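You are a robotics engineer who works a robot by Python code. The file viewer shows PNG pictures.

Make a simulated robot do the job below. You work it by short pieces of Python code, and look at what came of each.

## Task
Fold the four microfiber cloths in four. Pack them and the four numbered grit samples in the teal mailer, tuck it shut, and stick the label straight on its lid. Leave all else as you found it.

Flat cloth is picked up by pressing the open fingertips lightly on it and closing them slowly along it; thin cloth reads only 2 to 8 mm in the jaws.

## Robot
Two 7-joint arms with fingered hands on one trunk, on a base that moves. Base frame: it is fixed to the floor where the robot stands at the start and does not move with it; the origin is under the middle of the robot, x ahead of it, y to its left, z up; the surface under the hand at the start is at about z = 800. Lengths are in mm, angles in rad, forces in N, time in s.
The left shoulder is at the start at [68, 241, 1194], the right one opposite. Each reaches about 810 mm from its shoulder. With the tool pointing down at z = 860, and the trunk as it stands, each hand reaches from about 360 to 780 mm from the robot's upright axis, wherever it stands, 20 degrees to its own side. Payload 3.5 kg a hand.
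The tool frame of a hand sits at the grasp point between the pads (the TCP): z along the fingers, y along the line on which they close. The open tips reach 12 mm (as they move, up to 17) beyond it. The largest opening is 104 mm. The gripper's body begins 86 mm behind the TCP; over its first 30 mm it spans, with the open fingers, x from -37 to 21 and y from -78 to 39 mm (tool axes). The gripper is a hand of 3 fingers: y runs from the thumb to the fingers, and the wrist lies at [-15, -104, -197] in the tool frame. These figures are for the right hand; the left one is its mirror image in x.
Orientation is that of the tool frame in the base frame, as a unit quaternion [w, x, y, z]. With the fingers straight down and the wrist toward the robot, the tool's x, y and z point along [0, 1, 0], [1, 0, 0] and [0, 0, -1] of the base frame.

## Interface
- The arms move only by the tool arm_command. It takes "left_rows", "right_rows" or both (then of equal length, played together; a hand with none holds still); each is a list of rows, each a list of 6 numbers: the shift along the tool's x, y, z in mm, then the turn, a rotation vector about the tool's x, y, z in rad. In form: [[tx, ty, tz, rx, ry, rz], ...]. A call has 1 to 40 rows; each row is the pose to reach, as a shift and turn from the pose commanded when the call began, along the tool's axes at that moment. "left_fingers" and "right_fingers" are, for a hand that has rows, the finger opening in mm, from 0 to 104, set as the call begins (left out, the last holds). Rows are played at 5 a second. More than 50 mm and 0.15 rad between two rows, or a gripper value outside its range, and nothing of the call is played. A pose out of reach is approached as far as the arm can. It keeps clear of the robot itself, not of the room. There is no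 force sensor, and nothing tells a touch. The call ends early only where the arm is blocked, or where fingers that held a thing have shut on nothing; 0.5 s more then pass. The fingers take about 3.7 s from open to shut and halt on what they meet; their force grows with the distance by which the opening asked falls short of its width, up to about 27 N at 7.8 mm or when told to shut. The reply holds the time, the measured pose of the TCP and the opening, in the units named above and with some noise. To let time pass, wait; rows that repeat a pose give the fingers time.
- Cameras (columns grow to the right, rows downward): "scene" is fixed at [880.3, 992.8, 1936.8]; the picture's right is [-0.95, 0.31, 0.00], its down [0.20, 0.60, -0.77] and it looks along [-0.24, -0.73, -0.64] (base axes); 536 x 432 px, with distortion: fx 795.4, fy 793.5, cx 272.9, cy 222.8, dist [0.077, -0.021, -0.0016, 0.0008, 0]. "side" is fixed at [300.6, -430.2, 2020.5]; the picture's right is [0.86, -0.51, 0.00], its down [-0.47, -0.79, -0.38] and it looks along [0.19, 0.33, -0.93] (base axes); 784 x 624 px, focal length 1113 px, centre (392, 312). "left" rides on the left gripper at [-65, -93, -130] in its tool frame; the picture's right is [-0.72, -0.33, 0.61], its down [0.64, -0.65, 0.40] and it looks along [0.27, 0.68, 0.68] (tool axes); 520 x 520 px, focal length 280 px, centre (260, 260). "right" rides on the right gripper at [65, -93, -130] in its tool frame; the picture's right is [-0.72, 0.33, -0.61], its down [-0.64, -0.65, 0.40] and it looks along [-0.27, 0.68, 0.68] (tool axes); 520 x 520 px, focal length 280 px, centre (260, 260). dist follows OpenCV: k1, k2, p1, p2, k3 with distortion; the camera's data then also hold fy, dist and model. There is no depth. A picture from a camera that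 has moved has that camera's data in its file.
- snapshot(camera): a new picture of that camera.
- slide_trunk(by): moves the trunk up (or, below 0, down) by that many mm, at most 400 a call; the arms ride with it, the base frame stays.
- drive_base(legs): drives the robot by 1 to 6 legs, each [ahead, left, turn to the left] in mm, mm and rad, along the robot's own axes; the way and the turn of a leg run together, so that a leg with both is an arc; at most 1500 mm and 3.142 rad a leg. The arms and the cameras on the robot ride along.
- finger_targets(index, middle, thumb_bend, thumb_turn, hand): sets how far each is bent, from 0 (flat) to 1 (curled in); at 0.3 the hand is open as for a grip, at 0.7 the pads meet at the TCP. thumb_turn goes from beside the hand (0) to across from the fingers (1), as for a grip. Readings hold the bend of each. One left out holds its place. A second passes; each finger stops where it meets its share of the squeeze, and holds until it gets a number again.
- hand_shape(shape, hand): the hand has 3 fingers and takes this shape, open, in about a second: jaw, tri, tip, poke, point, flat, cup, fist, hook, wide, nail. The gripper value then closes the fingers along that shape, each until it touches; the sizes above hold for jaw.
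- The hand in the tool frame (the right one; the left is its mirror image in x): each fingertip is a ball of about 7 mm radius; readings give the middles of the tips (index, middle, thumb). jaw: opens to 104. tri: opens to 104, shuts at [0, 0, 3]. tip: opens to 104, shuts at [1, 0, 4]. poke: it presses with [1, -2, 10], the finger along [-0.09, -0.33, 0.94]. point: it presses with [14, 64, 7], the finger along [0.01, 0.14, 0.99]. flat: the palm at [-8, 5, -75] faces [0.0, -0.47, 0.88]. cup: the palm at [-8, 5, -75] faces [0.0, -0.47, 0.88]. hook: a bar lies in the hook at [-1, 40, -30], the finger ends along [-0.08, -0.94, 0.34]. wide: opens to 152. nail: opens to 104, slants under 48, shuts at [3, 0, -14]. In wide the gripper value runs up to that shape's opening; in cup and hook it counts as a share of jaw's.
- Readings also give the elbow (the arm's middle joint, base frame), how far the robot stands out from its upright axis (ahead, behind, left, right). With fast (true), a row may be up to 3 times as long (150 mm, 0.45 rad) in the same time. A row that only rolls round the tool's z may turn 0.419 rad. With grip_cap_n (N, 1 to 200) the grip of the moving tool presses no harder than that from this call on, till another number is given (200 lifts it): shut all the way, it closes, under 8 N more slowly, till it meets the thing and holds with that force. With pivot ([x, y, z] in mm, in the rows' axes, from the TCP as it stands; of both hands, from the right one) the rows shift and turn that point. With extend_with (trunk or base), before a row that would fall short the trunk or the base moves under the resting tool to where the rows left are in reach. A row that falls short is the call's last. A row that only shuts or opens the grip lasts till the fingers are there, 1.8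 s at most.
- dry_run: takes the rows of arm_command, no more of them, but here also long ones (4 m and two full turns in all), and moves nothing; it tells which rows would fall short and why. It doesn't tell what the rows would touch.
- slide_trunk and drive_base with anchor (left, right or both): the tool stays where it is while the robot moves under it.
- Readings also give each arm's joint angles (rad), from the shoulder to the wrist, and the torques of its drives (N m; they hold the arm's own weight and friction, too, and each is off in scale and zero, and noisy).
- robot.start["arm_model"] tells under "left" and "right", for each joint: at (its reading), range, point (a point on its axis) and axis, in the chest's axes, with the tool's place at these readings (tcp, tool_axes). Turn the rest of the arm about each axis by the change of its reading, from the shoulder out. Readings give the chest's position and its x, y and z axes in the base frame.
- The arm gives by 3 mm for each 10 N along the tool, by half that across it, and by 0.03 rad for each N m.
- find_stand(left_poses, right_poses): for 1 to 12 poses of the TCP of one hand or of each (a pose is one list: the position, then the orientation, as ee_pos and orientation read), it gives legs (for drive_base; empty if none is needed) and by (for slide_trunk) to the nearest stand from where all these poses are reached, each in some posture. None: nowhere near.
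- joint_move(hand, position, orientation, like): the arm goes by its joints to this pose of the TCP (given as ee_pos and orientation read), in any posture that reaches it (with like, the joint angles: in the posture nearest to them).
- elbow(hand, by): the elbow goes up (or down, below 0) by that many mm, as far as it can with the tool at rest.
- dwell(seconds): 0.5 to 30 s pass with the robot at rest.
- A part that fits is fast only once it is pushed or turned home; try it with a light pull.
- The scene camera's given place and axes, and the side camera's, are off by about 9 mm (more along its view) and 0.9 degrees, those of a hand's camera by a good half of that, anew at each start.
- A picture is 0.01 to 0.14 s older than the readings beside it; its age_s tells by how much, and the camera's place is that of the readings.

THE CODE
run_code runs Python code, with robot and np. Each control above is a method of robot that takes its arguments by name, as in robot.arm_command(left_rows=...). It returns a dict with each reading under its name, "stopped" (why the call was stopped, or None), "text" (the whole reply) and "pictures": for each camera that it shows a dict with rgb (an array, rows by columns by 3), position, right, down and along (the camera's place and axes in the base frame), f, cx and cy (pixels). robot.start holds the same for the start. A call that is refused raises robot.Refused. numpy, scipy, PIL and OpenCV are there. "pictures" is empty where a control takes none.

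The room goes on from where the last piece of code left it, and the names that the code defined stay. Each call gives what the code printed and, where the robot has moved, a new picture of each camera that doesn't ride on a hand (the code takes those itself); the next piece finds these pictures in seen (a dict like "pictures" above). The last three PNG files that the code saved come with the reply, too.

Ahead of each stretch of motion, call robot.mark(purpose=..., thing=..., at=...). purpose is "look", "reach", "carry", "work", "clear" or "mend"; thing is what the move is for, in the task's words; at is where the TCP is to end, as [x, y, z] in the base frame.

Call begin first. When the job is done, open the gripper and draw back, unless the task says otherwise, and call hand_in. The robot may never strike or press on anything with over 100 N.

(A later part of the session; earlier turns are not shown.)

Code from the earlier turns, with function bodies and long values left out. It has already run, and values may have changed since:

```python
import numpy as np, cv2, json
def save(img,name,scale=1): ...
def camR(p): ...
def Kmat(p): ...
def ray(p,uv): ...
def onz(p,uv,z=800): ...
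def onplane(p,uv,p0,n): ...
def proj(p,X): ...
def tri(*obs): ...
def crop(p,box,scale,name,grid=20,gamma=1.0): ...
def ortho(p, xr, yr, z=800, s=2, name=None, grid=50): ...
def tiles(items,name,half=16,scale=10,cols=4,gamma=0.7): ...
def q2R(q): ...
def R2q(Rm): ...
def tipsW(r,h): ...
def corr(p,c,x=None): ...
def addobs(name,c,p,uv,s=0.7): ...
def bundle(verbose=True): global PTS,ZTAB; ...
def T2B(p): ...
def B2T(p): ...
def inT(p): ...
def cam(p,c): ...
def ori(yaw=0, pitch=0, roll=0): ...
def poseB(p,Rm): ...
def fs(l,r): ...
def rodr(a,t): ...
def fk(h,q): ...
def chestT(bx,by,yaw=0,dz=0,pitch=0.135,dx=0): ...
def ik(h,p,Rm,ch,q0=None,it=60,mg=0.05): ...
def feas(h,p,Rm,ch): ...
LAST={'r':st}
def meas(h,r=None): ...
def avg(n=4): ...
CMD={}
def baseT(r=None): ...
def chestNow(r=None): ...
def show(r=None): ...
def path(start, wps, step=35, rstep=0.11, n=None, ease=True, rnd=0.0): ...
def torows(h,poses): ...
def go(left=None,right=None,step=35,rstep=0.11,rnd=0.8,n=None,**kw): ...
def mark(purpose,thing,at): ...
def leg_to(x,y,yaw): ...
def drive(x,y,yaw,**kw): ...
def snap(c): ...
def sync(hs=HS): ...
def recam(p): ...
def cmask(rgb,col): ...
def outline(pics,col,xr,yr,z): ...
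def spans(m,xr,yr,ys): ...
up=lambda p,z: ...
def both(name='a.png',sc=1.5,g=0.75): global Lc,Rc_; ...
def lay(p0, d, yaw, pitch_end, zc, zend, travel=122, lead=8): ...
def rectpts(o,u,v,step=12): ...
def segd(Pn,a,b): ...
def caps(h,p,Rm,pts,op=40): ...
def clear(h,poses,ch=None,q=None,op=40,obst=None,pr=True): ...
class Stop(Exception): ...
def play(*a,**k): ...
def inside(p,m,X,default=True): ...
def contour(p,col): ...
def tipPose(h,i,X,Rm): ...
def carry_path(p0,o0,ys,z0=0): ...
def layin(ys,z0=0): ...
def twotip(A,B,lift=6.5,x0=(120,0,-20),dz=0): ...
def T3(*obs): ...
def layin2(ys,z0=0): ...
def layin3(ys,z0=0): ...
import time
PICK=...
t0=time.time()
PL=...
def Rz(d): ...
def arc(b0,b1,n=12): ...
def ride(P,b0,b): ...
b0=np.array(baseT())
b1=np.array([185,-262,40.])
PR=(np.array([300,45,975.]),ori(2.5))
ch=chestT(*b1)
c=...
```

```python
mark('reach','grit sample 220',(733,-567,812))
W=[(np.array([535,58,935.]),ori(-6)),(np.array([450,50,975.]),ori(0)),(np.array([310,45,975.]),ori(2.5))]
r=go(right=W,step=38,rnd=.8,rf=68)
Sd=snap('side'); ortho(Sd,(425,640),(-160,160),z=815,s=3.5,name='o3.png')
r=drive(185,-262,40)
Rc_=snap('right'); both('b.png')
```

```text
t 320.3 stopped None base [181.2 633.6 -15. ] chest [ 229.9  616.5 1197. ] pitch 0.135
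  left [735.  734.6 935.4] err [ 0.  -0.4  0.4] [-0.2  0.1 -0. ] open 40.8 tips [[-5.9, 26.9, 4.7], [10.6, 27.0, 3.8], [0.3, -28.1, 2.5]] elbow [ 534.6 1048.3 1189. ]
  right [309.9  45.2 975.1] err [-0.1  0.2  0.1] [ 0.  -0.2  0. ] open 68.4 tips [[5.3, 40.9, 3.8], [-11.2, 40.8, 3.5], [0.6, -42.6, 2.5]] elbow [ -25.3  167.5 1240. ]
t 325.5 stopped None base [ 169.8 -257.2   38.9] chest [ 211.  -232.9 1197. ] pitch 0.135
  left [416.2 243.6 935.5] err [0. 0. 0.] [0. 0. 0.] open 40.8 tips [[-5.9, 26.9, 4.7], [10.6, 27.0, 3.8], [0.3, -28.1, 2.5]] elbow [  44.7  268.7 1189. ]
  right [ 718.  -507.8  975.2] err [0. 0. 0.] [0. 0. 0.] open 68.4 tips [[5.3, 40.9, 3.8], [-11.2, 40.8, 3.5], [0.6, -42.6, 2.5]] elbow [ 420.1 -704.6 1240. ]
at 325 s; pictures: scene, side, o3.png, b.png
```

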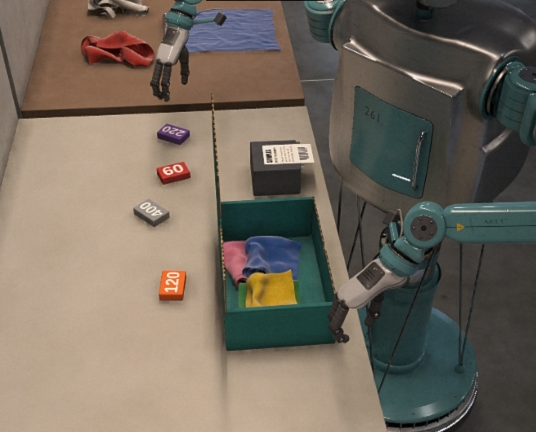

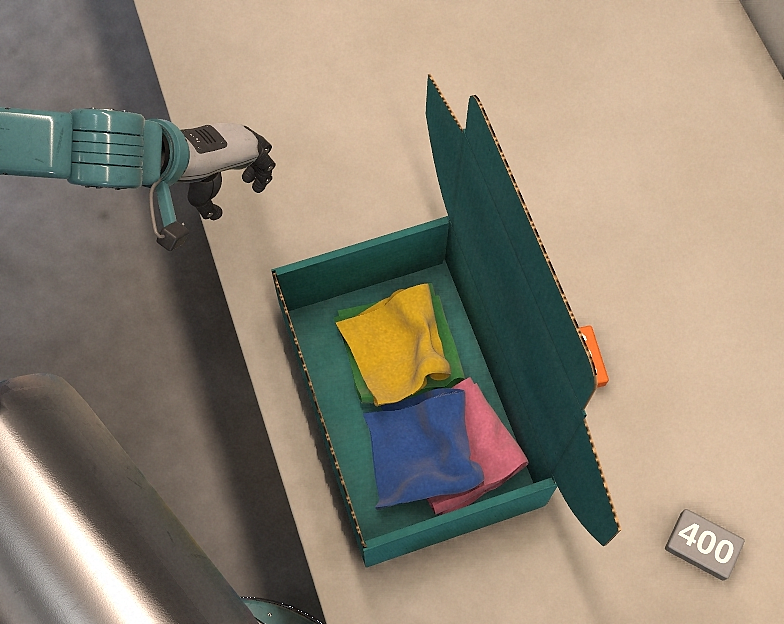

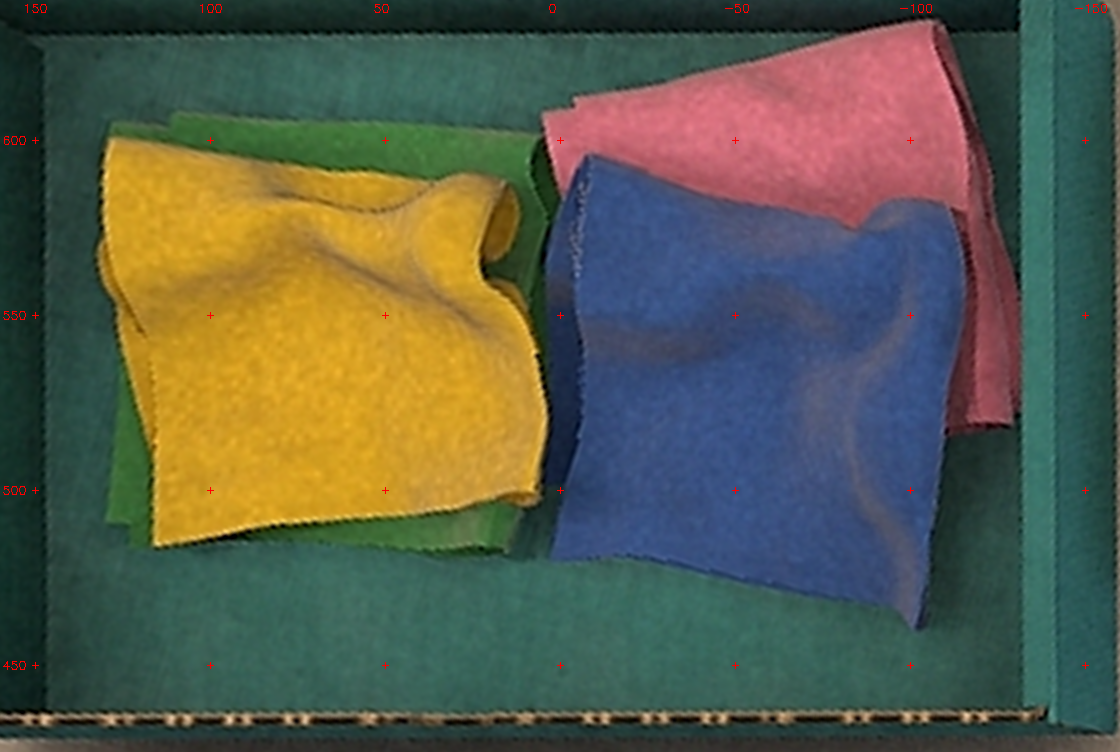

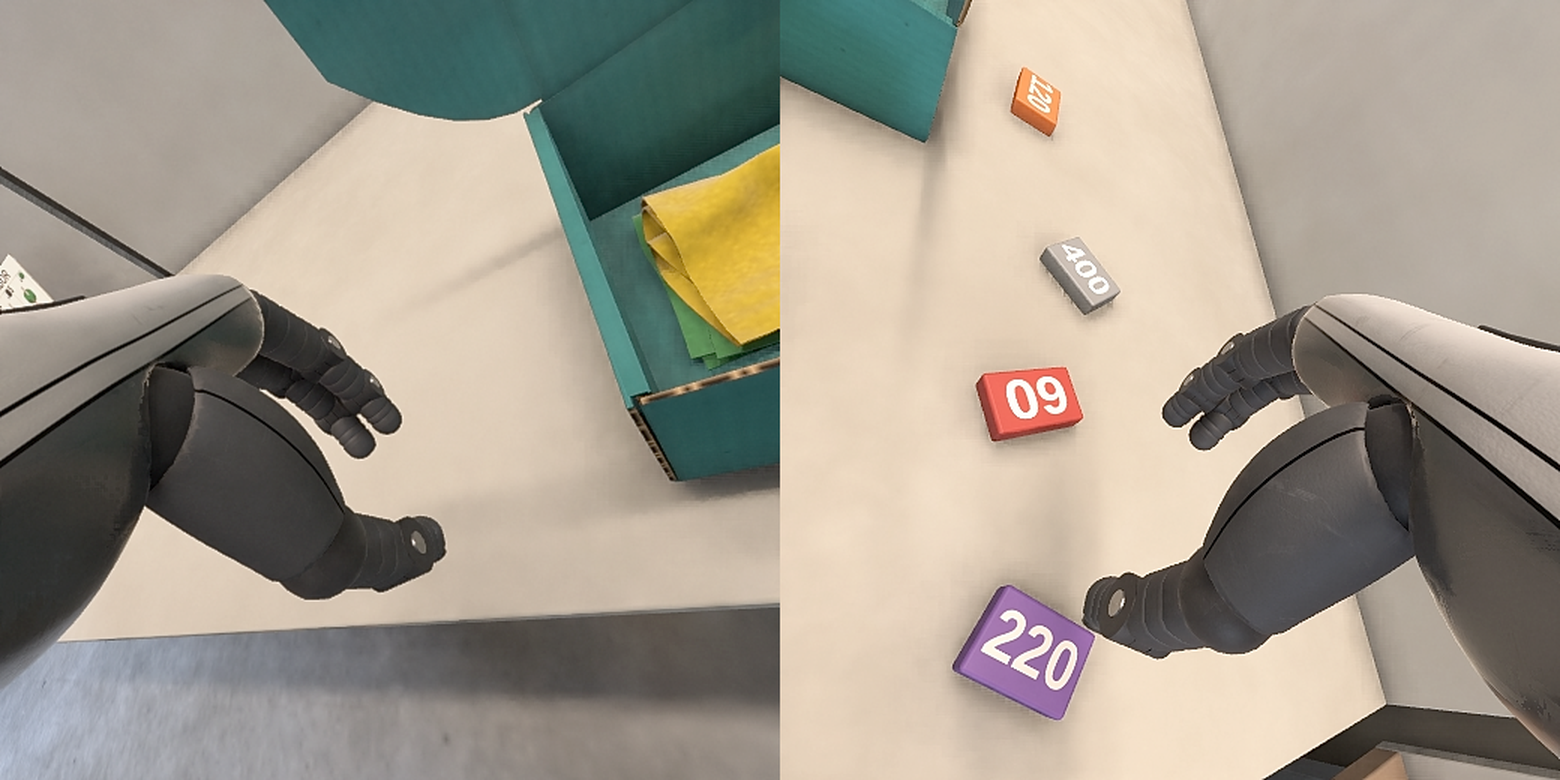

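```python
ortho(Rc_,(670,840),(-630,-190),z=818,s=2.6,name='o1.png')
Sd=snap('side'); Sc=snap('scene')
crop(Sd,(320,270,540,520),4.5,'c2.png')
crop(Sc,(215,225,320,315),9,'c1.png',gamma=.8)
```

```text
at 325 s; pictures: o1.png, c2.png, c1.png
```

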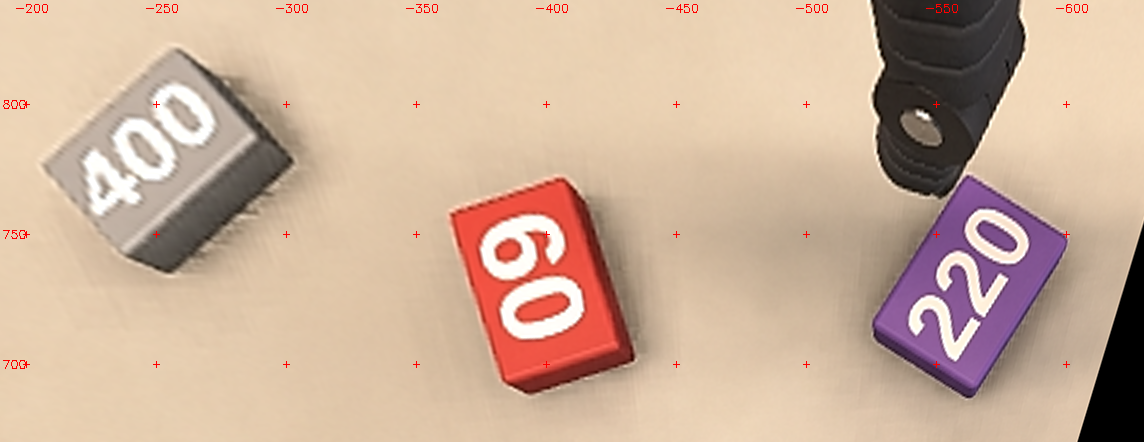

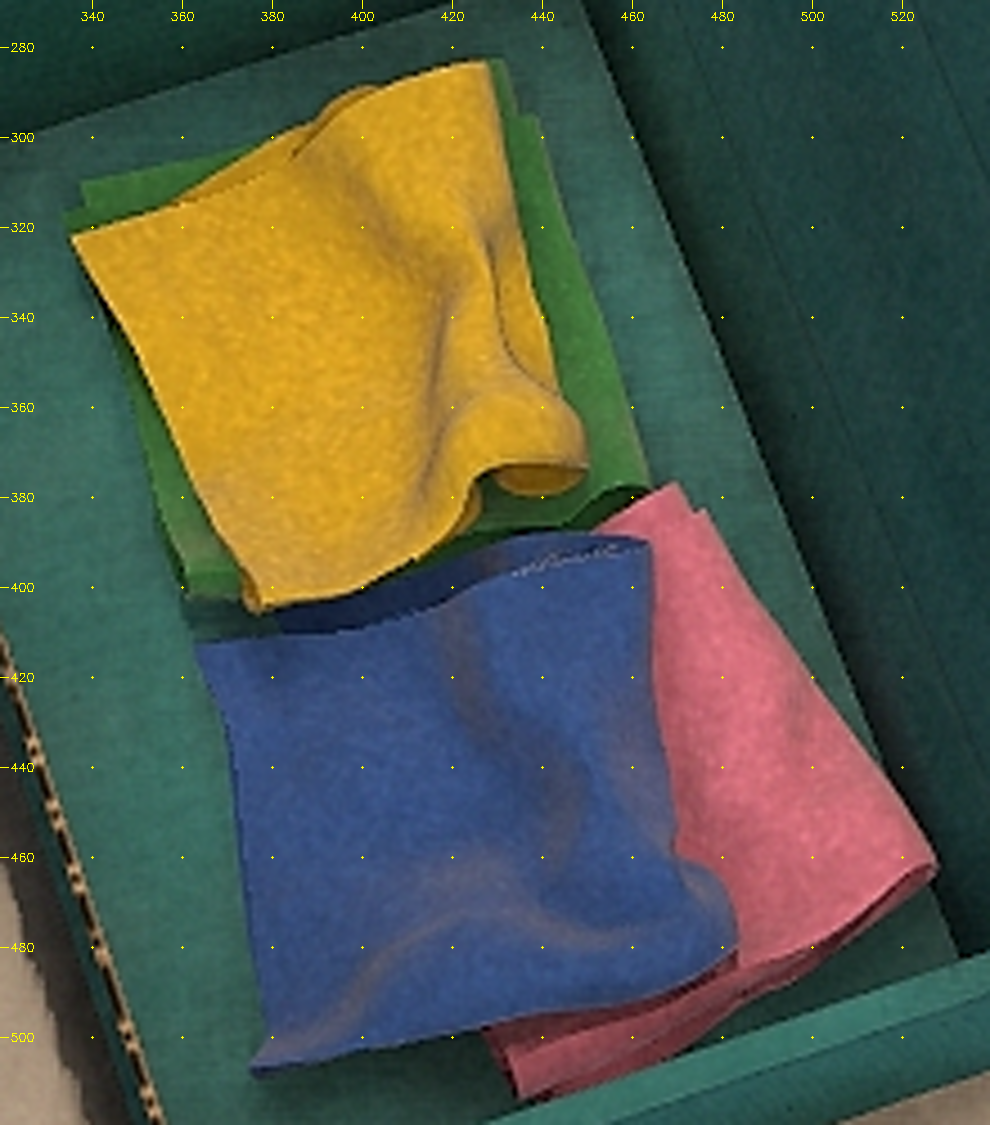

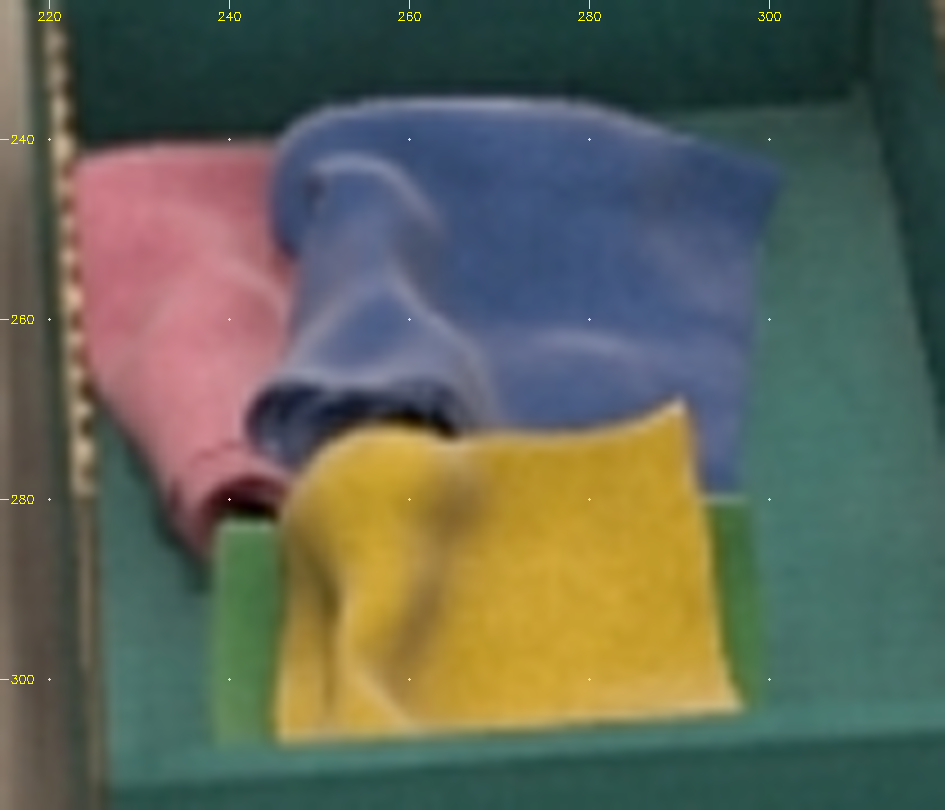

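```python
pk=np.array([732,-564,814.5]); ok=ori(57.5)
r=go(right=[(pk+[-3,12,90],ok),(pk+[0,0,35],ok),(pk,ok)],step=30,rnd=.8)
r=play(right=[(pk,ok)]*3,rf=0,grip_cap_n=10)
print(r['right_opening'])
Rc_=snap('right'); save(Rc_['rgb'],'r.png')
```

```text
t 327.5 stopped None base [ 169.9 -257.4   38.9] chest [ 211.2 -232.8 1197. ] pitch 0.135
  left [416.3 243.7 935.4] err [ 0.1  0.  -0.1] [0. 0. 0.] open 40.8 tips [[-5.9, 26.9, 4.7], [10.6, 27.0, 3.8], [0.3, -28.1, 2.5]] elbow [  44.7  268.7 1189. ]
  right [ 731.7 -564.2  814.6] err [-0.3 -0.2  0.1] [ 0.2  0.2 -0.2] open 68.4 tips [[5.3, 40.9, 3.8], [-11.2, 40.8, 3.5], [0.6, -42.6, 2.5]] elbow [ 461.7 -698.5 1171. ]
t 329.6 stopped None base [ 169.9 -257.4   38.9] chest [ 211.2 -232.9 1197. ] pitch 0.135
  left [416.3 243.7 935.4] err [ 0.1  0.  -0.1] [0. 0. 0.] open 40.8 tips [[-5.9, 26.9, 4.7], [10.6, 27.0, 3.8], [0.3, -28.1, 2.5]] elbow [  44.7  268.7 1189. ]
  right [ 731.7 -564.   814.6] err [-0.3 -0.   0.1] [ 0.2  0.2 -0.2] open 42.7 tips [[6.0, 26.4, 3.7], [-10.2, 26.5, 4.1], [0.0, -32.0, 3.8]] elbow [ 461.7 -698.5 1171. ]
42.7
at 330 s; pictures: scene, side, r.png
```

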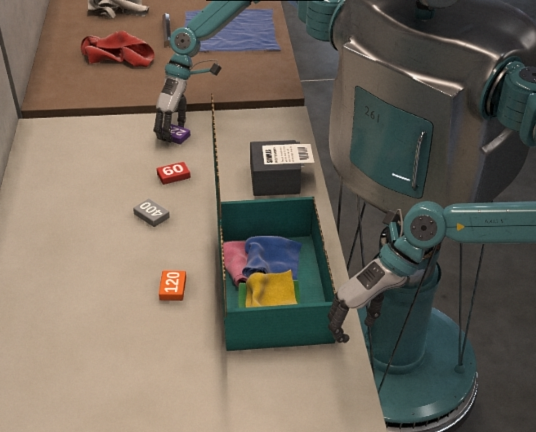

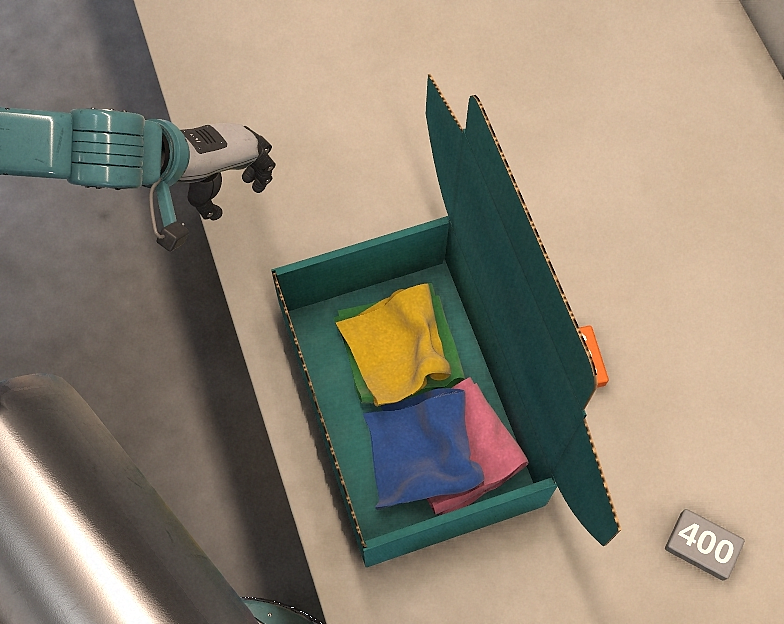

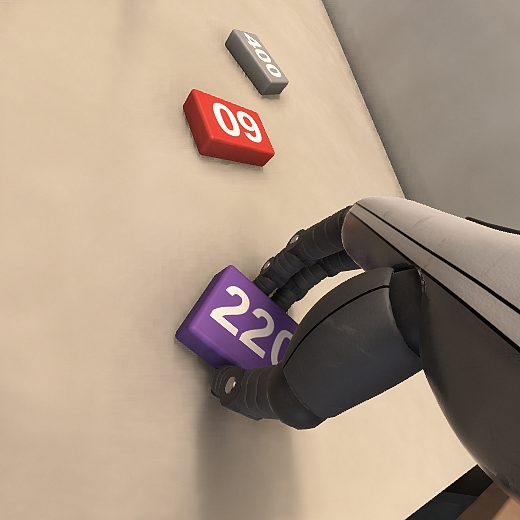

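```python
def to_box(pk,yk,pl,yl,pitch=0,mid=None):
    W=[(pk+[0,0,45],ori(yk))]
    W+=mid if mid else [(np.array([655,-450,945.]),ori(65))]
    W+=[(np.array([560,-320,972.]),ori(68)),(np.array([540,-175,972.]),ori(55))]
    if pl[1]>0: W+=[(np.array([(540+pl[0])/2,-20,960.]),ori((55+yl)/2))]
    W+=[(np.array([min(pl[0],545),pl[1]-4,925.]),ori(yl+4,pitch/2)),(pl+[-2 if pl[0]>545 else 0,0,38],ori(yl,pitch)),(pl,ori(yl,pitch))]
    return W
pl=np.array([506,62,826.])
rows=path(CMD['right'],to_box(pk,57.5,pl,0),step=38,rnd=.8)
print(len(rows)); print(clear('right',rows[::2],op=46)[:2])
r=play(right=rows,dry=True); print(r['text'][:600])
```

```text
26
right clear {'lid': (-9, 'elbow', 10), 'walls': (16, 'thumb2', 12), 'disp': (67, 'thumb', 4)} ikerr 63.5
({'lid': (-9, 'elbow', 10), 'walls': (16, 'thumb2', 12), 'disp': (67, 'thumb', 4)}, np.float64(63.526369345309256))
dry: right hand would fall short: row 8, 9, 10, 11, 12, 13, 14, 15, 16, 17, 18, 19, 20, 21, 22, 23, 24, 25, 26 (row 8: joint 4 at its end (1 is at the shoulder); short by 11.0 mm and 0.0 rad; another posture of the arm reaches the last pose; with extend_with the robot looks for a place from which the rows are in reach)
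right fingertips at the last pose, as now bent (base frame): [[535.0, -47.0, 822.0], [531.0, -64.0, 822.0], [477.0, -40.0, 823.0]]
right hand would fall short: row 8, 9, 10, 11, 12, 13, 14, 15, 16, 17, 18, 19, 20, 21, 22, 23, 24, 25, 26 (row 8: joint 4 at its end (1 is at the shoulder); short by 11.0 mm and 0.0 rad; another posture of the arm reaches the last pose; with extend_with the robot looks for a place from which the rows are in reach)
right fingertips at the last pose, as now bent (base frame): [[535.0, -47.0, 822.0], [531.0, -64.0, 822.0], [477.0, -40.0, 823.0]]
at 330 s; pictures: scene, side
```

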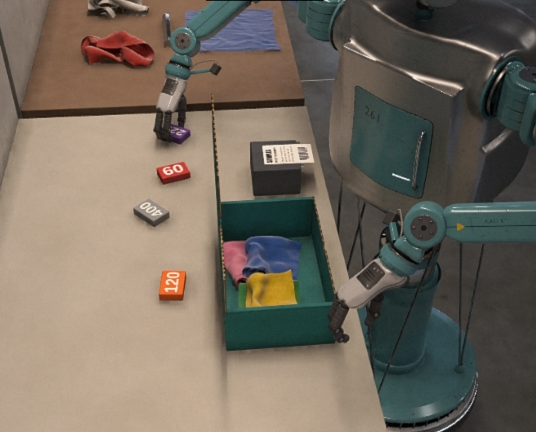

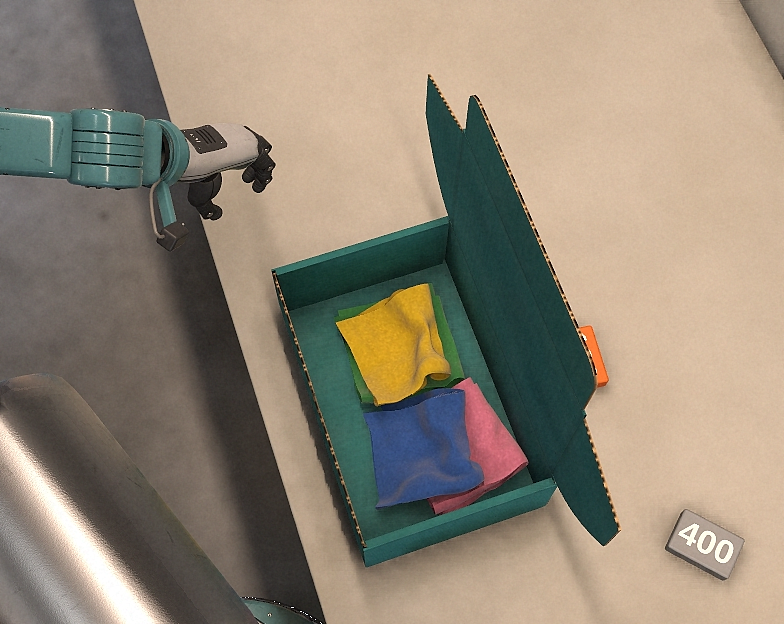

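```python
AM=robot.start['arm_model']['right']
print([np.round(j['range'],2).tolist() for j in AM['joints']] if 'joints' in AM else AM.keys())
c=clear('right',[CMD['right']],op=46); print(np.round(c[2],2), LAST['r']['right_joint angles']); print(np.round(c[3]))
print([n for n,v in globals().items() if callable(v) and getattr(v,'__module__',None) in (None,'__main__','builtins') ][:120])
```

```text
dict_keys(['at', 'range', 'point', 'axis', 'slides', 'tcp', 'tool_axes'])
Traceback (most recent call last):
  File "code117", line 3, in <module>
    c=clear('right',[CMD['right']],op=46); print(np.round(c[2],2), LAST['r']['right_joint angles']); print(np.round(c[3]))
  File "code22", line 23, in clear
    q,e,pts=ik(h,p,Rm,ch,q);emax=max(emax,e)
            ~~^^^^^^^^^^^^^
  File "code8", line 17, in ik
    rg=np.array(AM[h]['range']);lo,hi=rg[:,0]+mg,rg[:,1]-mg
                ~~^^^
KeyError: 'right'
at 330 s; pictures: none, as the robot has not moved
```

```python
AM=robot.start['arm_model']
print(np.round(AM['right']['range'],2).tolist())
c=clear('right',[CMD['right']],op=46); print(np.round(c[2],2), LAST['r']['right_joint angles']); print(np.round(c[3]))
import types
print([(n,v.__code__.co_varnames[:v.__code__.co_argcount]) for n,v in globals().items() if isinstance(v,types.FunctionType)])
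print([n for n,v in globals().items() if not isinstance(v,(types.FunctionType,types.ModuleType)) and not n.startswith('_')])
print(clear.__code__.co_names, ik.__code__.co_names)
```

```text
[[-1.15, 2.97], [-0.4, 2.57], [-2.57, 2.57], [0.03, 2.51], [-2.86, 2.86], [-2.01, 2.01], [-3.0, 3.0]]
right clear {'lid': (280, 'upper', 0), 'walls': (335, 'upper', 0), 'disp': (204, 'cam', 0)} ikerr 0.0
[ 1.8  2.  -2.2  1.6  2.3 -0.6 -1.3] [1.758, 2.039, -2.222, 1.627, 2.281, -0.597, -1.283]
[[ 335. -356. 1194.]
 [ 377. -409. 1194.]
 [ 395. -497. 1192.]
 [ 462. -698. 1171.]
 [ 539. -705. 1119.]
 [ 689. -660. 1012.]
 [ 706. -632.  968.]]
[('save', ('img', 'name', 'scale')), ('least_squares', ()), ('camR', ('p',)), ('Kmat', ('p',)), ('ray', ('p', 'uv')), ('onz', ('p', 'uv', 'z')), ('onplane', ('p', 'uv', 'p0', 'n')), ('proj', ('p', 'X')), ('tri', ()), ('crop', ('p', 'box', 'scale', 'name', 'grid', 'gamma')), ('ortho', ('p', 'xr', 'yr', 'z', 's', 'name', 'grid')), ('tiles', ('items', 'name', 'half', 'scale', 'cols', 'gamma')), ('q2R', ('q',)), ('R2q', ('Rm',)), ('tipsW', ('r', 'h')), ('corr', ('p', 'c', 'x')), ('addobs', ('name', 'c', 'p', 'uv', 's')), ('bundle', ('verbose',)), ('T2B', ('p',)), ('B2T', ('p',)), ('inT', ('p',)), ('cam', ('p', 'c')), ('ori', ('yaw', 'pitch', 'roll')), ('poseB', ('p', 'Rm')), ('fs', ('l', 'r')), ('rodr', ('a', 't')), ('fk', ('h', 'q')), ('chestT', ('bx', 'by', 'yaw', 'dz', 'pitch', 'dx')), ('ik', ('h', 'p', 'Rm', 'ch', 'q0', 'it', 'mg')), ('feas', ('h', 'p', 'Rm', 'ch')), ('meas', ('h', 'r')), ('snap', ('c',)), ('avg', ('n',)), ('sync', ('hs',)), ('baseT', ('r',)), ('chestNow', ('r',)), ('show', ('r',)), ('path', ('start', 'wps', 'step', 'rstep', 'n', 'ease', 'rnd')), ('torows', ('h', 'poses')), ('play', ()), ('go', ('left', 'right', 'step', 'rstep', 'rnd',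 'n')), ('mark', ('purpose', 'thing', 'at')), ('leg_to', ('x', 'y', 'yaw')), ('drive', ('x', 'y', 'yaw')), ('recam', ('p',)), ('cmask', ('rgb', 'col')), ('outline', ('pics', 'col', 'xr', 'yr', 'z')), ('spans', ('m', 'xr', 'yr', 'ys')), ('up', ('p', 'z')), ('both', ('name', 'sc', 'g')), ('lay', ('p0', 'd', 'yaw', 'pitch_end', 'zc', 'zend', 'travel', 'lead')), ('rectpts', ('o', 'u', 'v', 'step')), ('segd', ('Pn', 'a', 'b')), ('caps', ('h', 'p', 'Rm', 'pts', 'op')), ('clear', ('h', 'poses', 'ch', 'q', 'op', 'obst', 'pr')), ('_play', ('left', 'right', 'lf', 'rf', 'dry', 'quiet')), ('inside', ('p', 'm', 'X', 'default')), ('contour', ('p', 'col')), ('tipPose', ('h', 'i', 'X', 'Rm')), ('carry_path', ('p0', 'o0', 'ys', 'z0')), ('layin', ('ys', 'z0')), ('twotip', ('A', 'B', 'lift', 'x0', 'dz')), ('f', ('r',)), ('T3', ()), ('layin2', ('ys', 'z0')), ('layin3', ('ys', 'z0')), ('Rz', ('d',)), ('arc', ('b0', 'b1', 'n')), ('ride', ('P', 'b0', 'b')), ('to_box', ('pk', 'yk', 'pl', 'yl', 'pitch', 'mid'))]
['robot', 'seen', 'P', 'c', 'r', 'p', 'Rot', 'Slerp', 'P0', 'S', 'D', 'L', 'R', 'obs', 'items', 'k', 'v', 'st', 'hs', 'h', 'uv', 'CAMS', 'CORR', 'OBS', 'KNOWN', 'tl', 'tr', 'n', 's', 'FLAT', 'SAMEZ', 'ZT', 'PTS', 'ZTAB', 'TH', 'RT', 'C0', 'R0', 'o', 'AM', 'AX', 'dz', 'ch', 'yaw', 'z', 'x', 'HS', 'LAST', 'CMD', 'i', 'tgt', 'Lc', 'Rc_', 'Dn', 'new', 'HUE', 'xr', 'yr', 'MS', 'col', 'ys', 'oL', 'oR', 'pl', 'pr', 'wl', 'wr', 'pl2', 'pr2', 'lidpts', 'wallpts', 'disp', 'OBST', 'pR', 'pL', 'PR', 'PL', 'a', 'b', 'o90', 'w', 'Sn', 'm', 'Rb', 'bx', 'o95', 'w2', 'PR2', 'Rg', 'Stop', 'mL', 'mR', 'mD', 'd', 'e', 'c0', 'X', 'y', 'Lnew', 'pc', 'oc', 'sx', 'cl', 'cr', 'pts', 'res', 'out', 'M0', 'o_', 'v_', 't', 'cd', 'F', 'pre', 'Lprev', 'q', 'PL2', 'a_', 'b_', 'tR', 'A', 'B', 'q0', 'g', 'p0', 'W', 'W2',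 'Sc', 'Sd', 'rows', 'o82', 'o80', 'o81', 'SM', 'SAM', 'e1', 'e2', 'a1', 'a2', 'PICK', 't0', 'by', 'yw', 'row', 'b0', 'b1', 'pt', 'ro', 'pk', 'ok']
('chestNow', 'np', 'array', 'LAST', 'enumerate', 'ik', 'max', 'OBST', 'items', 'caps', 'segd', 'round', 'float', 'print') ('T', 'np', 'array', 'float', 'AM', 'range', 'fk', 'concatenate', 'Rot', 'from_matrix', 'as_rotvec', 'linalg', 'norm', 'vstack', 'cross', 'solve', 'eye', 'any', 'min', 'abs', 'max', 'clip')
at 330 s; pictures: none, as the robot has not moved
```

```python
def to_box(pk,yk,pl,yl,pitch=0,mid=None):
    W=[(pk+[0,0,45],ori(yk))]
    W+=mid if mid is not None else [(np.array([670,-450,945.]),ori(70))]
    W+=[(np.array([582,-320,965.]),ori(80)),(np.array([555,-175,965.]),ori(62))]
    if pl[1]>0: W+=[(np.array([(540+pl[0])/2,-20,955.]),ori((55+yl)/2))]
    W+=[(np.array([min(pl[0],545),pl[1]-4,925.]),ori(yl+4,pitch/2)),(pl+[-2 if pl[0]>545 else 0,0,38],ori(yl,pitch)),(pl,ori(yl,pitch))]
    return W
qn=np.array(LAST['r']['right_joint angles'])
bn=baseT()
def evalpath(rows,ch,q,op=46,verbose=False):
    worst={}; em=0; q4=0
    for i,P in enumerate(rows):
        c=clear('right',[P],ch=ch,q=q,op=op,pr=False); q=c[2]; em=max(em,c[1]); q4=max(q4,q[3])
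        for k,v in c[0].items():
            if k not in worst or v[0]<worst[k][0]: worst[k]=(v[0],v[1],i)
        if verbose: print(i,np.round(P[0]),c[0]['lid'][:2],round(float(c[1])),np.round(c[3][3]),np.round(q,1))
    return worst,round(float(em),1),round(q4,2),q
for name,ch in [('dz0',chestT(*bn,0)),('dz80',chestT(*bn,80)),('dz120',chestT(*bn,120)),('dz150',chestT(*bn,150)),('A8',chestT(170,-130,8,0)),('A15',chestT(170,-160,15,0)),('A20',chestT(170,-180,20,0))]:
    for pl,pt in [(np.array([506,62,826.]),0),(np.array([570,62,836.]),6),(np.array([565,-55,840.]),6),(np.array([500,-55,826.]),0)]:
        rows=path(CMD['right'],to_box(pk,57.5,pl,0,pt),step=38,rnd=.8)
        w,e,q4,_=evalpath(rows,ch,qn)
        print(name,pl,w['lid'],w['walls'],e,q4)
```

```text
dz0 [506.  62. 826.] (-11, 'elbow', 20) (16, 'thumb2', 25) 42.1 2.46
dz0 [570.  62. 836.] (-21, 'elbow', 20) (32, 'cam', 26) 42.2 2.46
dz0 [565. -55. 840.] (-13, 'elbow', 26) (30, 'thumb', 18) 42.4 2.46
dz0 [500. -55. 826.] (-20, 'elbow', 26) (10, 'thumb2', 24) 42.1 2.46
dz80 [506.  62. 826.] (-11, 'fore', 24) (16, 'thumb2', 25) 267.7 2.46
dz80 [570.  62. 836.] (-22, 'fore', 24) (32, 'cam', 26) 253.0 2.46
dz80 [565. -55. 840.] (8, 'fing2', 26) (30, 'thumb', 18) 193.0 2.46
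dz80 [500. -55. 826.] (23, 'palm', 11) (10, 'thumb2', 24) 209.7 2.46
dz120 [506.  62. 826.] (23, 'palm', 11) (16, 'thumb2', 25) 288.2 2.46
dz120 [570.  62. 836.] (3, 'fing2', 25) (32, 'cam', 26) 272.8 2.46
dz120 [565. -55. 840.] (8, 'fing2', 26) (30, 'thumb', 18) 210.7 2.46
dz120 [500. -55. 826.] (23, 'palm', 11) (10, 'thumb2', 24) 228.7 2.46
dz150 [506.  62. 826.] (23, 'palm', 11) (16, 'thumb2', 25) 303.9 2.42
dz150 [570.  62. 836.] (3, 'fing2', 25) (32, 'cam', 26) 288.2 2.42
dz150 [565. -55. 840.] (8, 'fing2', 26) (30, 'thumb', 18) 225.9 2.42
dz150 [500. -55. 826.] (23, 'palm', 11) (10, 'thumb2', 24) 244.4 2.42
A8 [506.  62. 826.] (23, 'palm', 11) (16, 'thumb2', 25) 0.2 2.4
A8 [570.  62. 836.] (3, 'fing2', 25) (32, 'cam', 26) 0.2 2.39
A8 [565. -55. 840.] (8, 'fing2', 26) (30, 'thumb', 18) 0.2 2.43
A8 [500. -55. 826.] (23, 'palm', 11) (10, 'thumb2', 24) 0.2 2.46
A15 [506.  62. 826.] (23, 'palm', 11) (16, 'thumb2', 25) 1.3 2.46
A15 [570.  62. 836.] (3, 'fing2', 25) (32, 'cam', 26) 0.6 2.46
A15 [565. -55. 840.] (8, 'fing2', 26) (30, 'thumb', 18) 3.7 2.46
A15 [500. -55. 826.] (21, 'elbow', 26) (10, 'thumb2', 24) 7.8 2.46
A20 [506.  62. 826.] (23, 'palm', 11) (16, 'thumb2', 25) 10.7 2.46
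A20 [570.  62. 836.] (3, 'fing2', 25) (32, 'cam', 26) 10.6 2.46
A20 [565. -55. 840.] (8, 'fing2', 26) (30, 'thumb', 18) 11.3 2.46
A20 [500. -55. 826.] (7, 'elbow', 25) (10, 'thumb2', 24) 14.7 2.46
at 330 s; pictures: none, as the robot has not moved
```

```python
bA=np.array([172,-130,8.]); bn=np.array(baseT())
chA=chestT(*bA,0)
PR=(np.array([745,-490,960.]),ori(75)); PLf=(np.array([150,298,960.]),ori(30))
for b in arc(bn,bA,6):
    ch=chestT(*b); pr=ride(PR,bn,b); pl=ride(PLf,bn,b)
    cr=clear('right',[pr],ch=ch,op=46,pr=False); cl=clear('left',[pl],ch=ch,op=40,pr=False)
    print(np.round(b),np.round(pr[0]),{k:v[0] for k,v in cr[0].items()},round(float(cr[1])),np.round(pl[0]),{k:v[0] for k,v in cl[0].items()},round(float(cl[1])))
for p,y in [((732.5,-395,814.5),107.5),((732.5,-395,814.5),17.5),((732.5,-395,814.5),-72.5),((781.5,-250,814.5),42.5)]:
    c=clear('right',[(np.array(p),ori(y))],ch=chA,op=68,pr=False); print(y,c[0],round(float(c[1]),1),np.round(c[2],2),np.round(c[3][3]))
rr=path(CMD['right'],[(pk+[0,0,45],ok),PR],step=30,rnd=.8,n=9); rl=path(CMD['left'],[(np.array([330,275,955.]),ori(26)),PLf],n=9,rnd=.8)
r=play(left=rl,right=rr,dry=True); print(r['text'][:200])
```

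```text
[ 170. -257.   39.] [ 745. -490.  960.] {'lid': 225, 'walls': 309, 'disp': 209} 0 [150. 298. 960.] {'lid': 436, 'walls': 286, 'disp': 472} 0
[ 165. -232.   33.] [ 712. -525.  960.] {'lid': 245, 'walls': 333, 'disp': 196} 0 [205. 322. 960.] {'lid': 384, 'walls': 255, 'disp': 479} 0
[ 162. -206.   27.] [ 675. -557.  960.] {'lid': 268, 'walls': 334, 'disp': 188} 0 [262. 340. 960.] {'lid': 332, 'walls': 227, 'disp': 485} 0
[ 163. -181.   20.] [ 634. -584.  960.] {'lid': 291, 'walls': 335, 'disp': 187} 0 [320. 352. 960.] {'lid': 279, 'walls': 206, 'disp': 491} 0
[ 166. -155.   14.] [ 592. -607.  960.] {'lid': 316, 'walls': 335, 'disp': 191} 0 [380. 358. 960.] {'lid': 225, 'walls': 193, 'disp': 496} 0
[ 172. -130.    8.] [ 546. -625.  960.] {'lid': 341, 'walls': 335, 'disp': 202} 0 [440. 357. 960.] {'lid': 172, 'walls': 188, 'disp': 500} 0
107.5 {'lid': (157, 'palm', 0), 'walls': (184, 'fing2', 0), 'disp': (156, 'fing2', 0)} 0.0 [ 1.6  0.7 -2.2  0.8  2.7 -1.2 -2. ] [ 535. -501. 1149.]
17.5 {'lid': (102, 'cam', 0), 'walls': (184, 'cam', 0), 'disp': (68, 'cam', 0)} 0.0 [ 1.2  1.1 -1.6  1.7  0.8 -0.6  0.8] [ 439. -602. 1127.]
-72.5 {'lid': (30, 'wrist', 0), 'walls': (135, 'wrist', 0), 'disp': (118, 'wrist', 0)} 146.3 [-1.   2.5 -0.   1.6  2.8 -0.   1. ] [ 530. -501. 1263.]
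42.5 {'lid': (24, 'cam', 0), 'walls': (96, 'cam', 0), 'disp': (110, 'cam', 0)} 0.2 [ 1.4  0.7 -1.8  1.4  1.3 -0.5  0.2] [ 528. -505. 1127.]
dry: every row is in reach
left fingertips at the last pose, as now bent (base frame): [[238.0, 262.0, 956.0], [233.0, 278.0, 956.0], [184.0, 251.0, 957.0]]
right fingertips at the last pose, as now bent (base frame): [[630.0, -612.0, 956.0], [645.0, -620.0, 956.0], [609.0, -666.0, 957.0]]
every row is in reach
left fingertips at the last pose, as now bent (base frame): [[238.0, 262.0, 956.0], [233.0, 278.0, 956.0], [184.0, 251.0, 957.0]]
right fingertips at the last pose, as now bent (
at 330 s; pictures: scene, side
```

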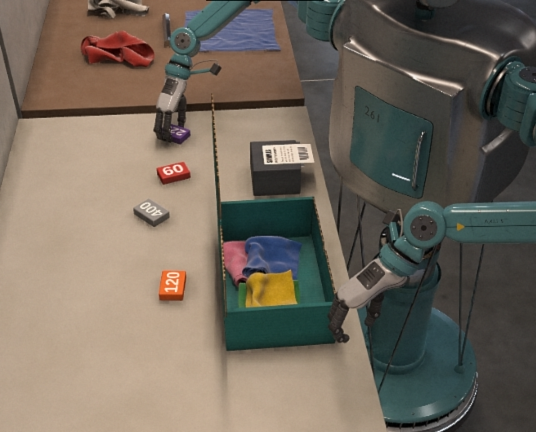

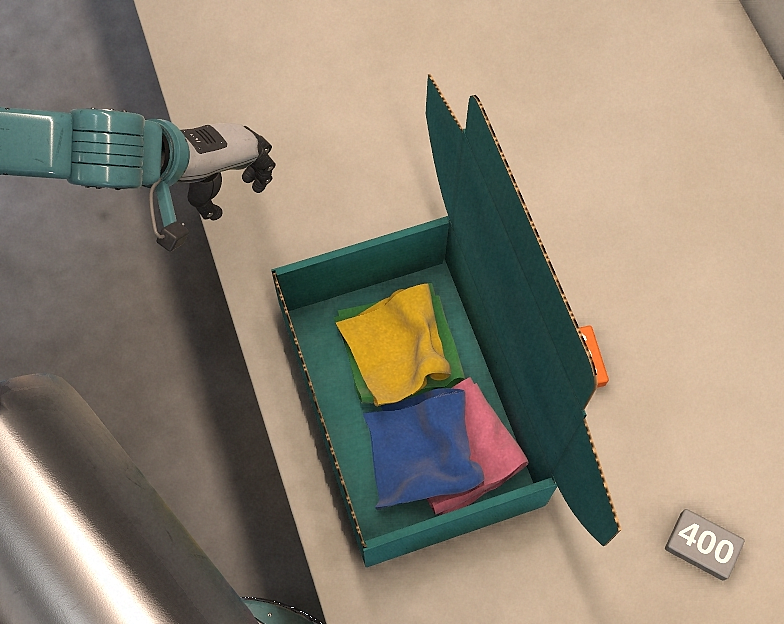

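```python
mark('carry','grit sample 220',(506,62,826))
r=play(left=rl,right=rr)
r=drive(*bA)
print(r['right_opening'])
def to_box(pk,yk,pl,yl,pitch=0,first=None):
    W=list(first) if first is not None else [(pk+[0,0,45],ori(yk)),(np.array([670,-450,945.]),ori(62))]
    W+=[(np.array([560,-320,965.]),ori(62)),(np.array([545,-175,965.]),ori(42))]
    if pl[1]>0: W+=[(np.array([(540+min(pl[0],545))/2,-20,955.]),ori((35+yl)/2))]
    W+=[(np.array([min(pl[0],545),pl[1]-4,925.]),ori(yl+4,pitch/2)),(pl+[-2 if pl[0]>545 else 0,0,38],ori(yl,pitch)),(pl,ori(yl,pitch))]
    return W
pl=np.array([508,62,826.])
rows=path(CMD['right'],to_box(None,0,pl,0,0,first=[(np.array([565,-480,965.]),ori(55))]),step=38,rnd=.8)
print(len(rows), evalpath(rows,chestNow(),np.array(LAST['r']['right_joint angles']),verbose=True)[:3])
r=play(right=rows,dry=True); print(r['text'][:300])
```

```text
t 331.9 stopped None base [ 169.9 -257.4   38.9] chest [ 211.1 -232.9 1197.2] pitch 0.135
  left [149.8 298.4 959.5] err [-0.2  0.4 -0.5] [-0.  -0.4 -0. ] open 40.8 tips [[-5.9, 26.9, 4.7], [10.6, 27.0, 3.8], [0.3, -28.1, 2.5]] elbow [-188.   115.5 1184. ]
  right [ 744.9 -489.7  960.3] err [-0.1  0.3  0.3] [-0.3  0.  -0.3] open 41.5 tips [[6.0, 26.4, 3.7], [-11.3, 27.6, 4.5], [-1.5, -32.2, 2.9]] elbow [ 476.2 -694.4 1208. ]
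t 334.0 stopped None base [ 177.  -139.8    7.6] chest [ 224.5 -129.8 1197.3] pitch 0.135
  left [445.4 356.7 959.6] err [0. 0. 0.] [0. 0. 0.] open 40.8 tips [[-5.9, 26.9, 4.7], [10.6, 27.0, 3.8], [0.3, -28.1, 2.5]] elbow [  62.6  374.  1184. ]
  right [ 549.9 -624.8  960.2] err [0. 0. 0.] [0. 0. 0.] open 41.5 tips [[6.0, 26.4, 3.7], [-11.0, 26.6, 4.2], [0.1, -31.9, 3.1]] elbow [ 214.1 -661.5 1208. ]
41.5
0 [ 552. -606.  961.] (322, 'fing2') 0 [ 215. -662. 1209.] [ 1.6  2.  -1.6  1.9  2.1 -1.  -1. ]
1 [ 556. -570.  962.] (284, 'fing2') 0 [ 222. -663. 1210.] [ 1.5  2.  -1.6  2.   2.1 -0.9 -0.9]
2 [ 559. -533.  963.] (246, 'fing2') 0 [ 233. -665. 1211.] [ 1.5  1.9 -1.6  2.1  2.  -0.9 -0.8]
3 [ 563. -497.  964.] (208, 'fing2') 0 [ 249. -667. 1210.] [ 1.5  1.9 -1.5  2.1  2.  -0.9 -0.7]
4 [ 564. -460.  965.] (171, 'fing2') 0 [ 266. -668. 1207.] [ 1.5  1.8 -1.5  2.2  1.9 -0.8 -0.6]
5 [ 563. -423.  965.] (135, 'fing2') 0 [ 287. -668. 1204.] [ 1.5  1.8 -1.5  2.3  1.8 -0.8 -0.5]
6 [ 562. -386.  965.] (100, 'fing2') 0 [ 313. -666. 1198.] [ 1.5  1.7 -1.5  2.4  1.7 -0.8 -0.3]
7 [ 561. -349.  965.] (68, 'fing2') 0 [ 344. -661. 1191.] [ 1.5  1.6 -1.5  2.4  1.5 -0.8 -0.1]
8 [ 559. -313.  965.] (43, 'fing2') 0 [ 378. -651. 1182.] [ 1.5  1.5 -1.5  2.4  1.4 -0.9  0.1]
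9 [ 555. -276.  965.] (33, 'fing2') 8 [ 418. -632. 1171.] [ 1.4  1.3 -1.4  2.5  1.2 -0.9  0.4]
10 [ 552. -239.  965.] (34, 'fing2') 15 [ 461. -602. 1154.] [ 1.4  1.1 -1.4  2.5  1.1 -1.1  0.6]
11 [ 548. -202.  965.] (34, 'fing2') 16 [ 500. -560. 1135.] [ 1.4  0.9 -1.4  2.5  1.  -1.3  0.9]
12 [ 544. -166.  964.] (36, 'fing2') 10 [ 530. -511. 1117.] [ 1.4  0.7 -1.4  2.5  0.8 -1.5  1.1]
13 [ 539. -129.  962.] (38, 'fing2') 0 [ 549. -462. 1105.] [ 1.4  0.5 -1.4  2.5  0.7 -1.6  1.3]
14 [534. -93. 960.] (40, 'fing2') 0 [ 560. -407. 1097.] [ 1.4  0.4 -1.4  2.4  0.7 -1.8  1.4]
15 [529. -57. 957.] (43, 'fing2') 0 [ 561. -356. 1092.] [ 1.3  0.2 -1.5  2.2  0.6 -1.9  1.5]
16 [524. -21. 953.] (45, 'elbow') 0 [ 554. -309. 1088.] [ 1.3  0.  -1.5  2.1  0.6 -1.9  1.6]
17 [517.  14. 942.] (35, 'elbow') 0 [ 543. -268. 1090.] [ 1.3 -0.1 -1.5  1.9  0.6 -2.   1.7]
18 [511.  44. 926.] (46, 'elbow') 0 [ 527. -233. 1090.] [ 1.3 -0.2 -1.6  1.8  0.6 -2.   1.8]
19 [508.  59. 899.] (58, 'elbow') 0 [ 513. -218. 1078.] [ 1.3 -0.3 -1.6  1.6  0.6 -1.9  1.9]
20 [508.  61. 863.] (61, 'fing2') 0 [ 503. -215. 1062.] [ 1.2 -0.3 -1.7  1.6  0.5 -1.9  1.9]
21 [508.  62. 837.] (61, 'fing2') 0 [ 498. -216. 1052.] [ 1.2 -0.3 -1.7  1.5  0.5 -1.8  1.9]
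22 [508.  62. 826.] (61, 'fing2') 0 [ 495. -217. 1048.] [ 1.2 -0.3 -1.8  1.5  0.5 -1.8  1.9]
23 ({'lid': (33, 'fing2', 9), 'walls': (18, 'thumb2', 21), 'disp': (62, 'fing', 7)}, 15.6, np.float64(2.46))
dry: right hand would fall short: row 11, 12, 13, 14 (row 11: joint 4 at its end (1 is at the shoulder); short by 25.0 mm and 0.07 rad; another posture of the arm reaches the last pose; with extend_with the robot looks for a place from which the rows are in reach)
right fingertips at the last pose, as now bent (base frame): [[537.0, -48.0, 822.0], [533.0, -64.0, 822.0], [479.0, -41.0, 823.0]]
right hand would fall short: row 11, 12, 13, 14 (row 11: joint 4 at its end (1 is at the shoulder); short by 25.0 mm and 0.07 rad; another posture of the arm reaches the last pose; with extend_with the robot looks for a place from which the rows are in reach)
right fingertips at the last pose, as no
at 334 s; pictures: scene, side
```

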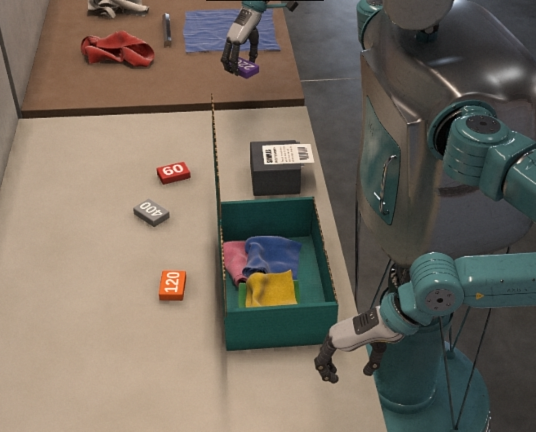

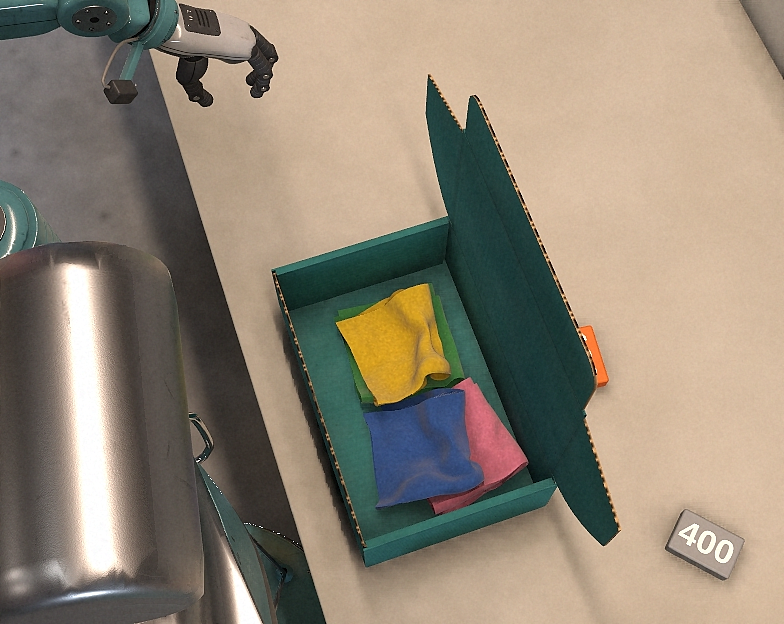

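```python
def to_box(pk,yk,pl,yl,pitch=0,first=None):
    W=list(first) if first is not None else [(pk+[0,0,45],ori(yk)),(np.array([670,-450,945.]),ori(72))]
    W+=[(np.array([572,-320,962.]),ori(80)),(np.array([560,-180,962.]),ori(70))]
    if pl[1]>0: W+=[(np.array([535,-30,952.]),ori(38))]; W+=[(np.array([min(pl[0],545),pl[1]-10,920.]),ori(yl+10,pitch/2))]
    else: W+=[(np.array([(540+min(pl[0],545))/2,pl[1]-25,935.]),ori(yl+36,pitch/2))]
    W+=[(pl+[-2 if pl[0]>545 else 0,0,38],ori(yl+2,pitch)),(pl,ori(yl,pitch))]
    return W
rows=path(CMD['right'],to_box(None,0,pl,0,0,first=[(np.array([565,-480,962.]),ori(66))]),step=38,rstep=.13,rnd=.8)
print(len(rows), evalpath(rows,chestNow(),np.array(LAST['r']['right_joint angles']))[:3])
r=play(right=rows,dry=True); print(r['text'][:200])
if 'every row' in r['text']:
    r=play(right=rows)
    Rc_=snap('right'); save(Rc_['rgb'],'r.png')
```

```text
24 ({'lid': (27, 'palm', 10), 'walls': (18, 'thumb2', 21), 'disp': (60, 'fing', 5)}, 0.2, np.float64(2.36))
dry: every row is in reach
right fingertips at the last pose, as now bent (base frame): [[537.0, -48.0, 822.0], [533.0, -64.0, 822.0], [479.0, -41.0, 823.0]]
every row is in reach
right fingertips at the last pose, as now bent (base frame): [[537.0, -48.0, 822.0], [533.0, -64.0, 822.0], [479.0, -41.0, 823.0]]
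t 339.3 stopped None base [ 177.1 -139.6    7.5] chest [ 224.5 -129.9 1197.6] pitch 0.135
  left [445.7 356.8 959.7] err [0.3 0.1 0.1] [0. 0. 0.] open 40.8 tips [[-5.9, 26.9, 4.7], [10.6, 27.0, 3.8], [0.3, -28.1, 2.5]] elbow [  62.6  374.  1185. ]
  right [508.8  62.6 826.6] err [0.8 0.6 0.6] [ 0.1  0.1 -0. ] open 41.3 tips [[6.0, 26.4, 3.7], [-11.0, 26.6, 4.2], [0.1, -31.9, 3.1]] elbow [ 480.6 -222.6 1024. ]
at 339 s; pictures: scene, side, r.png
```

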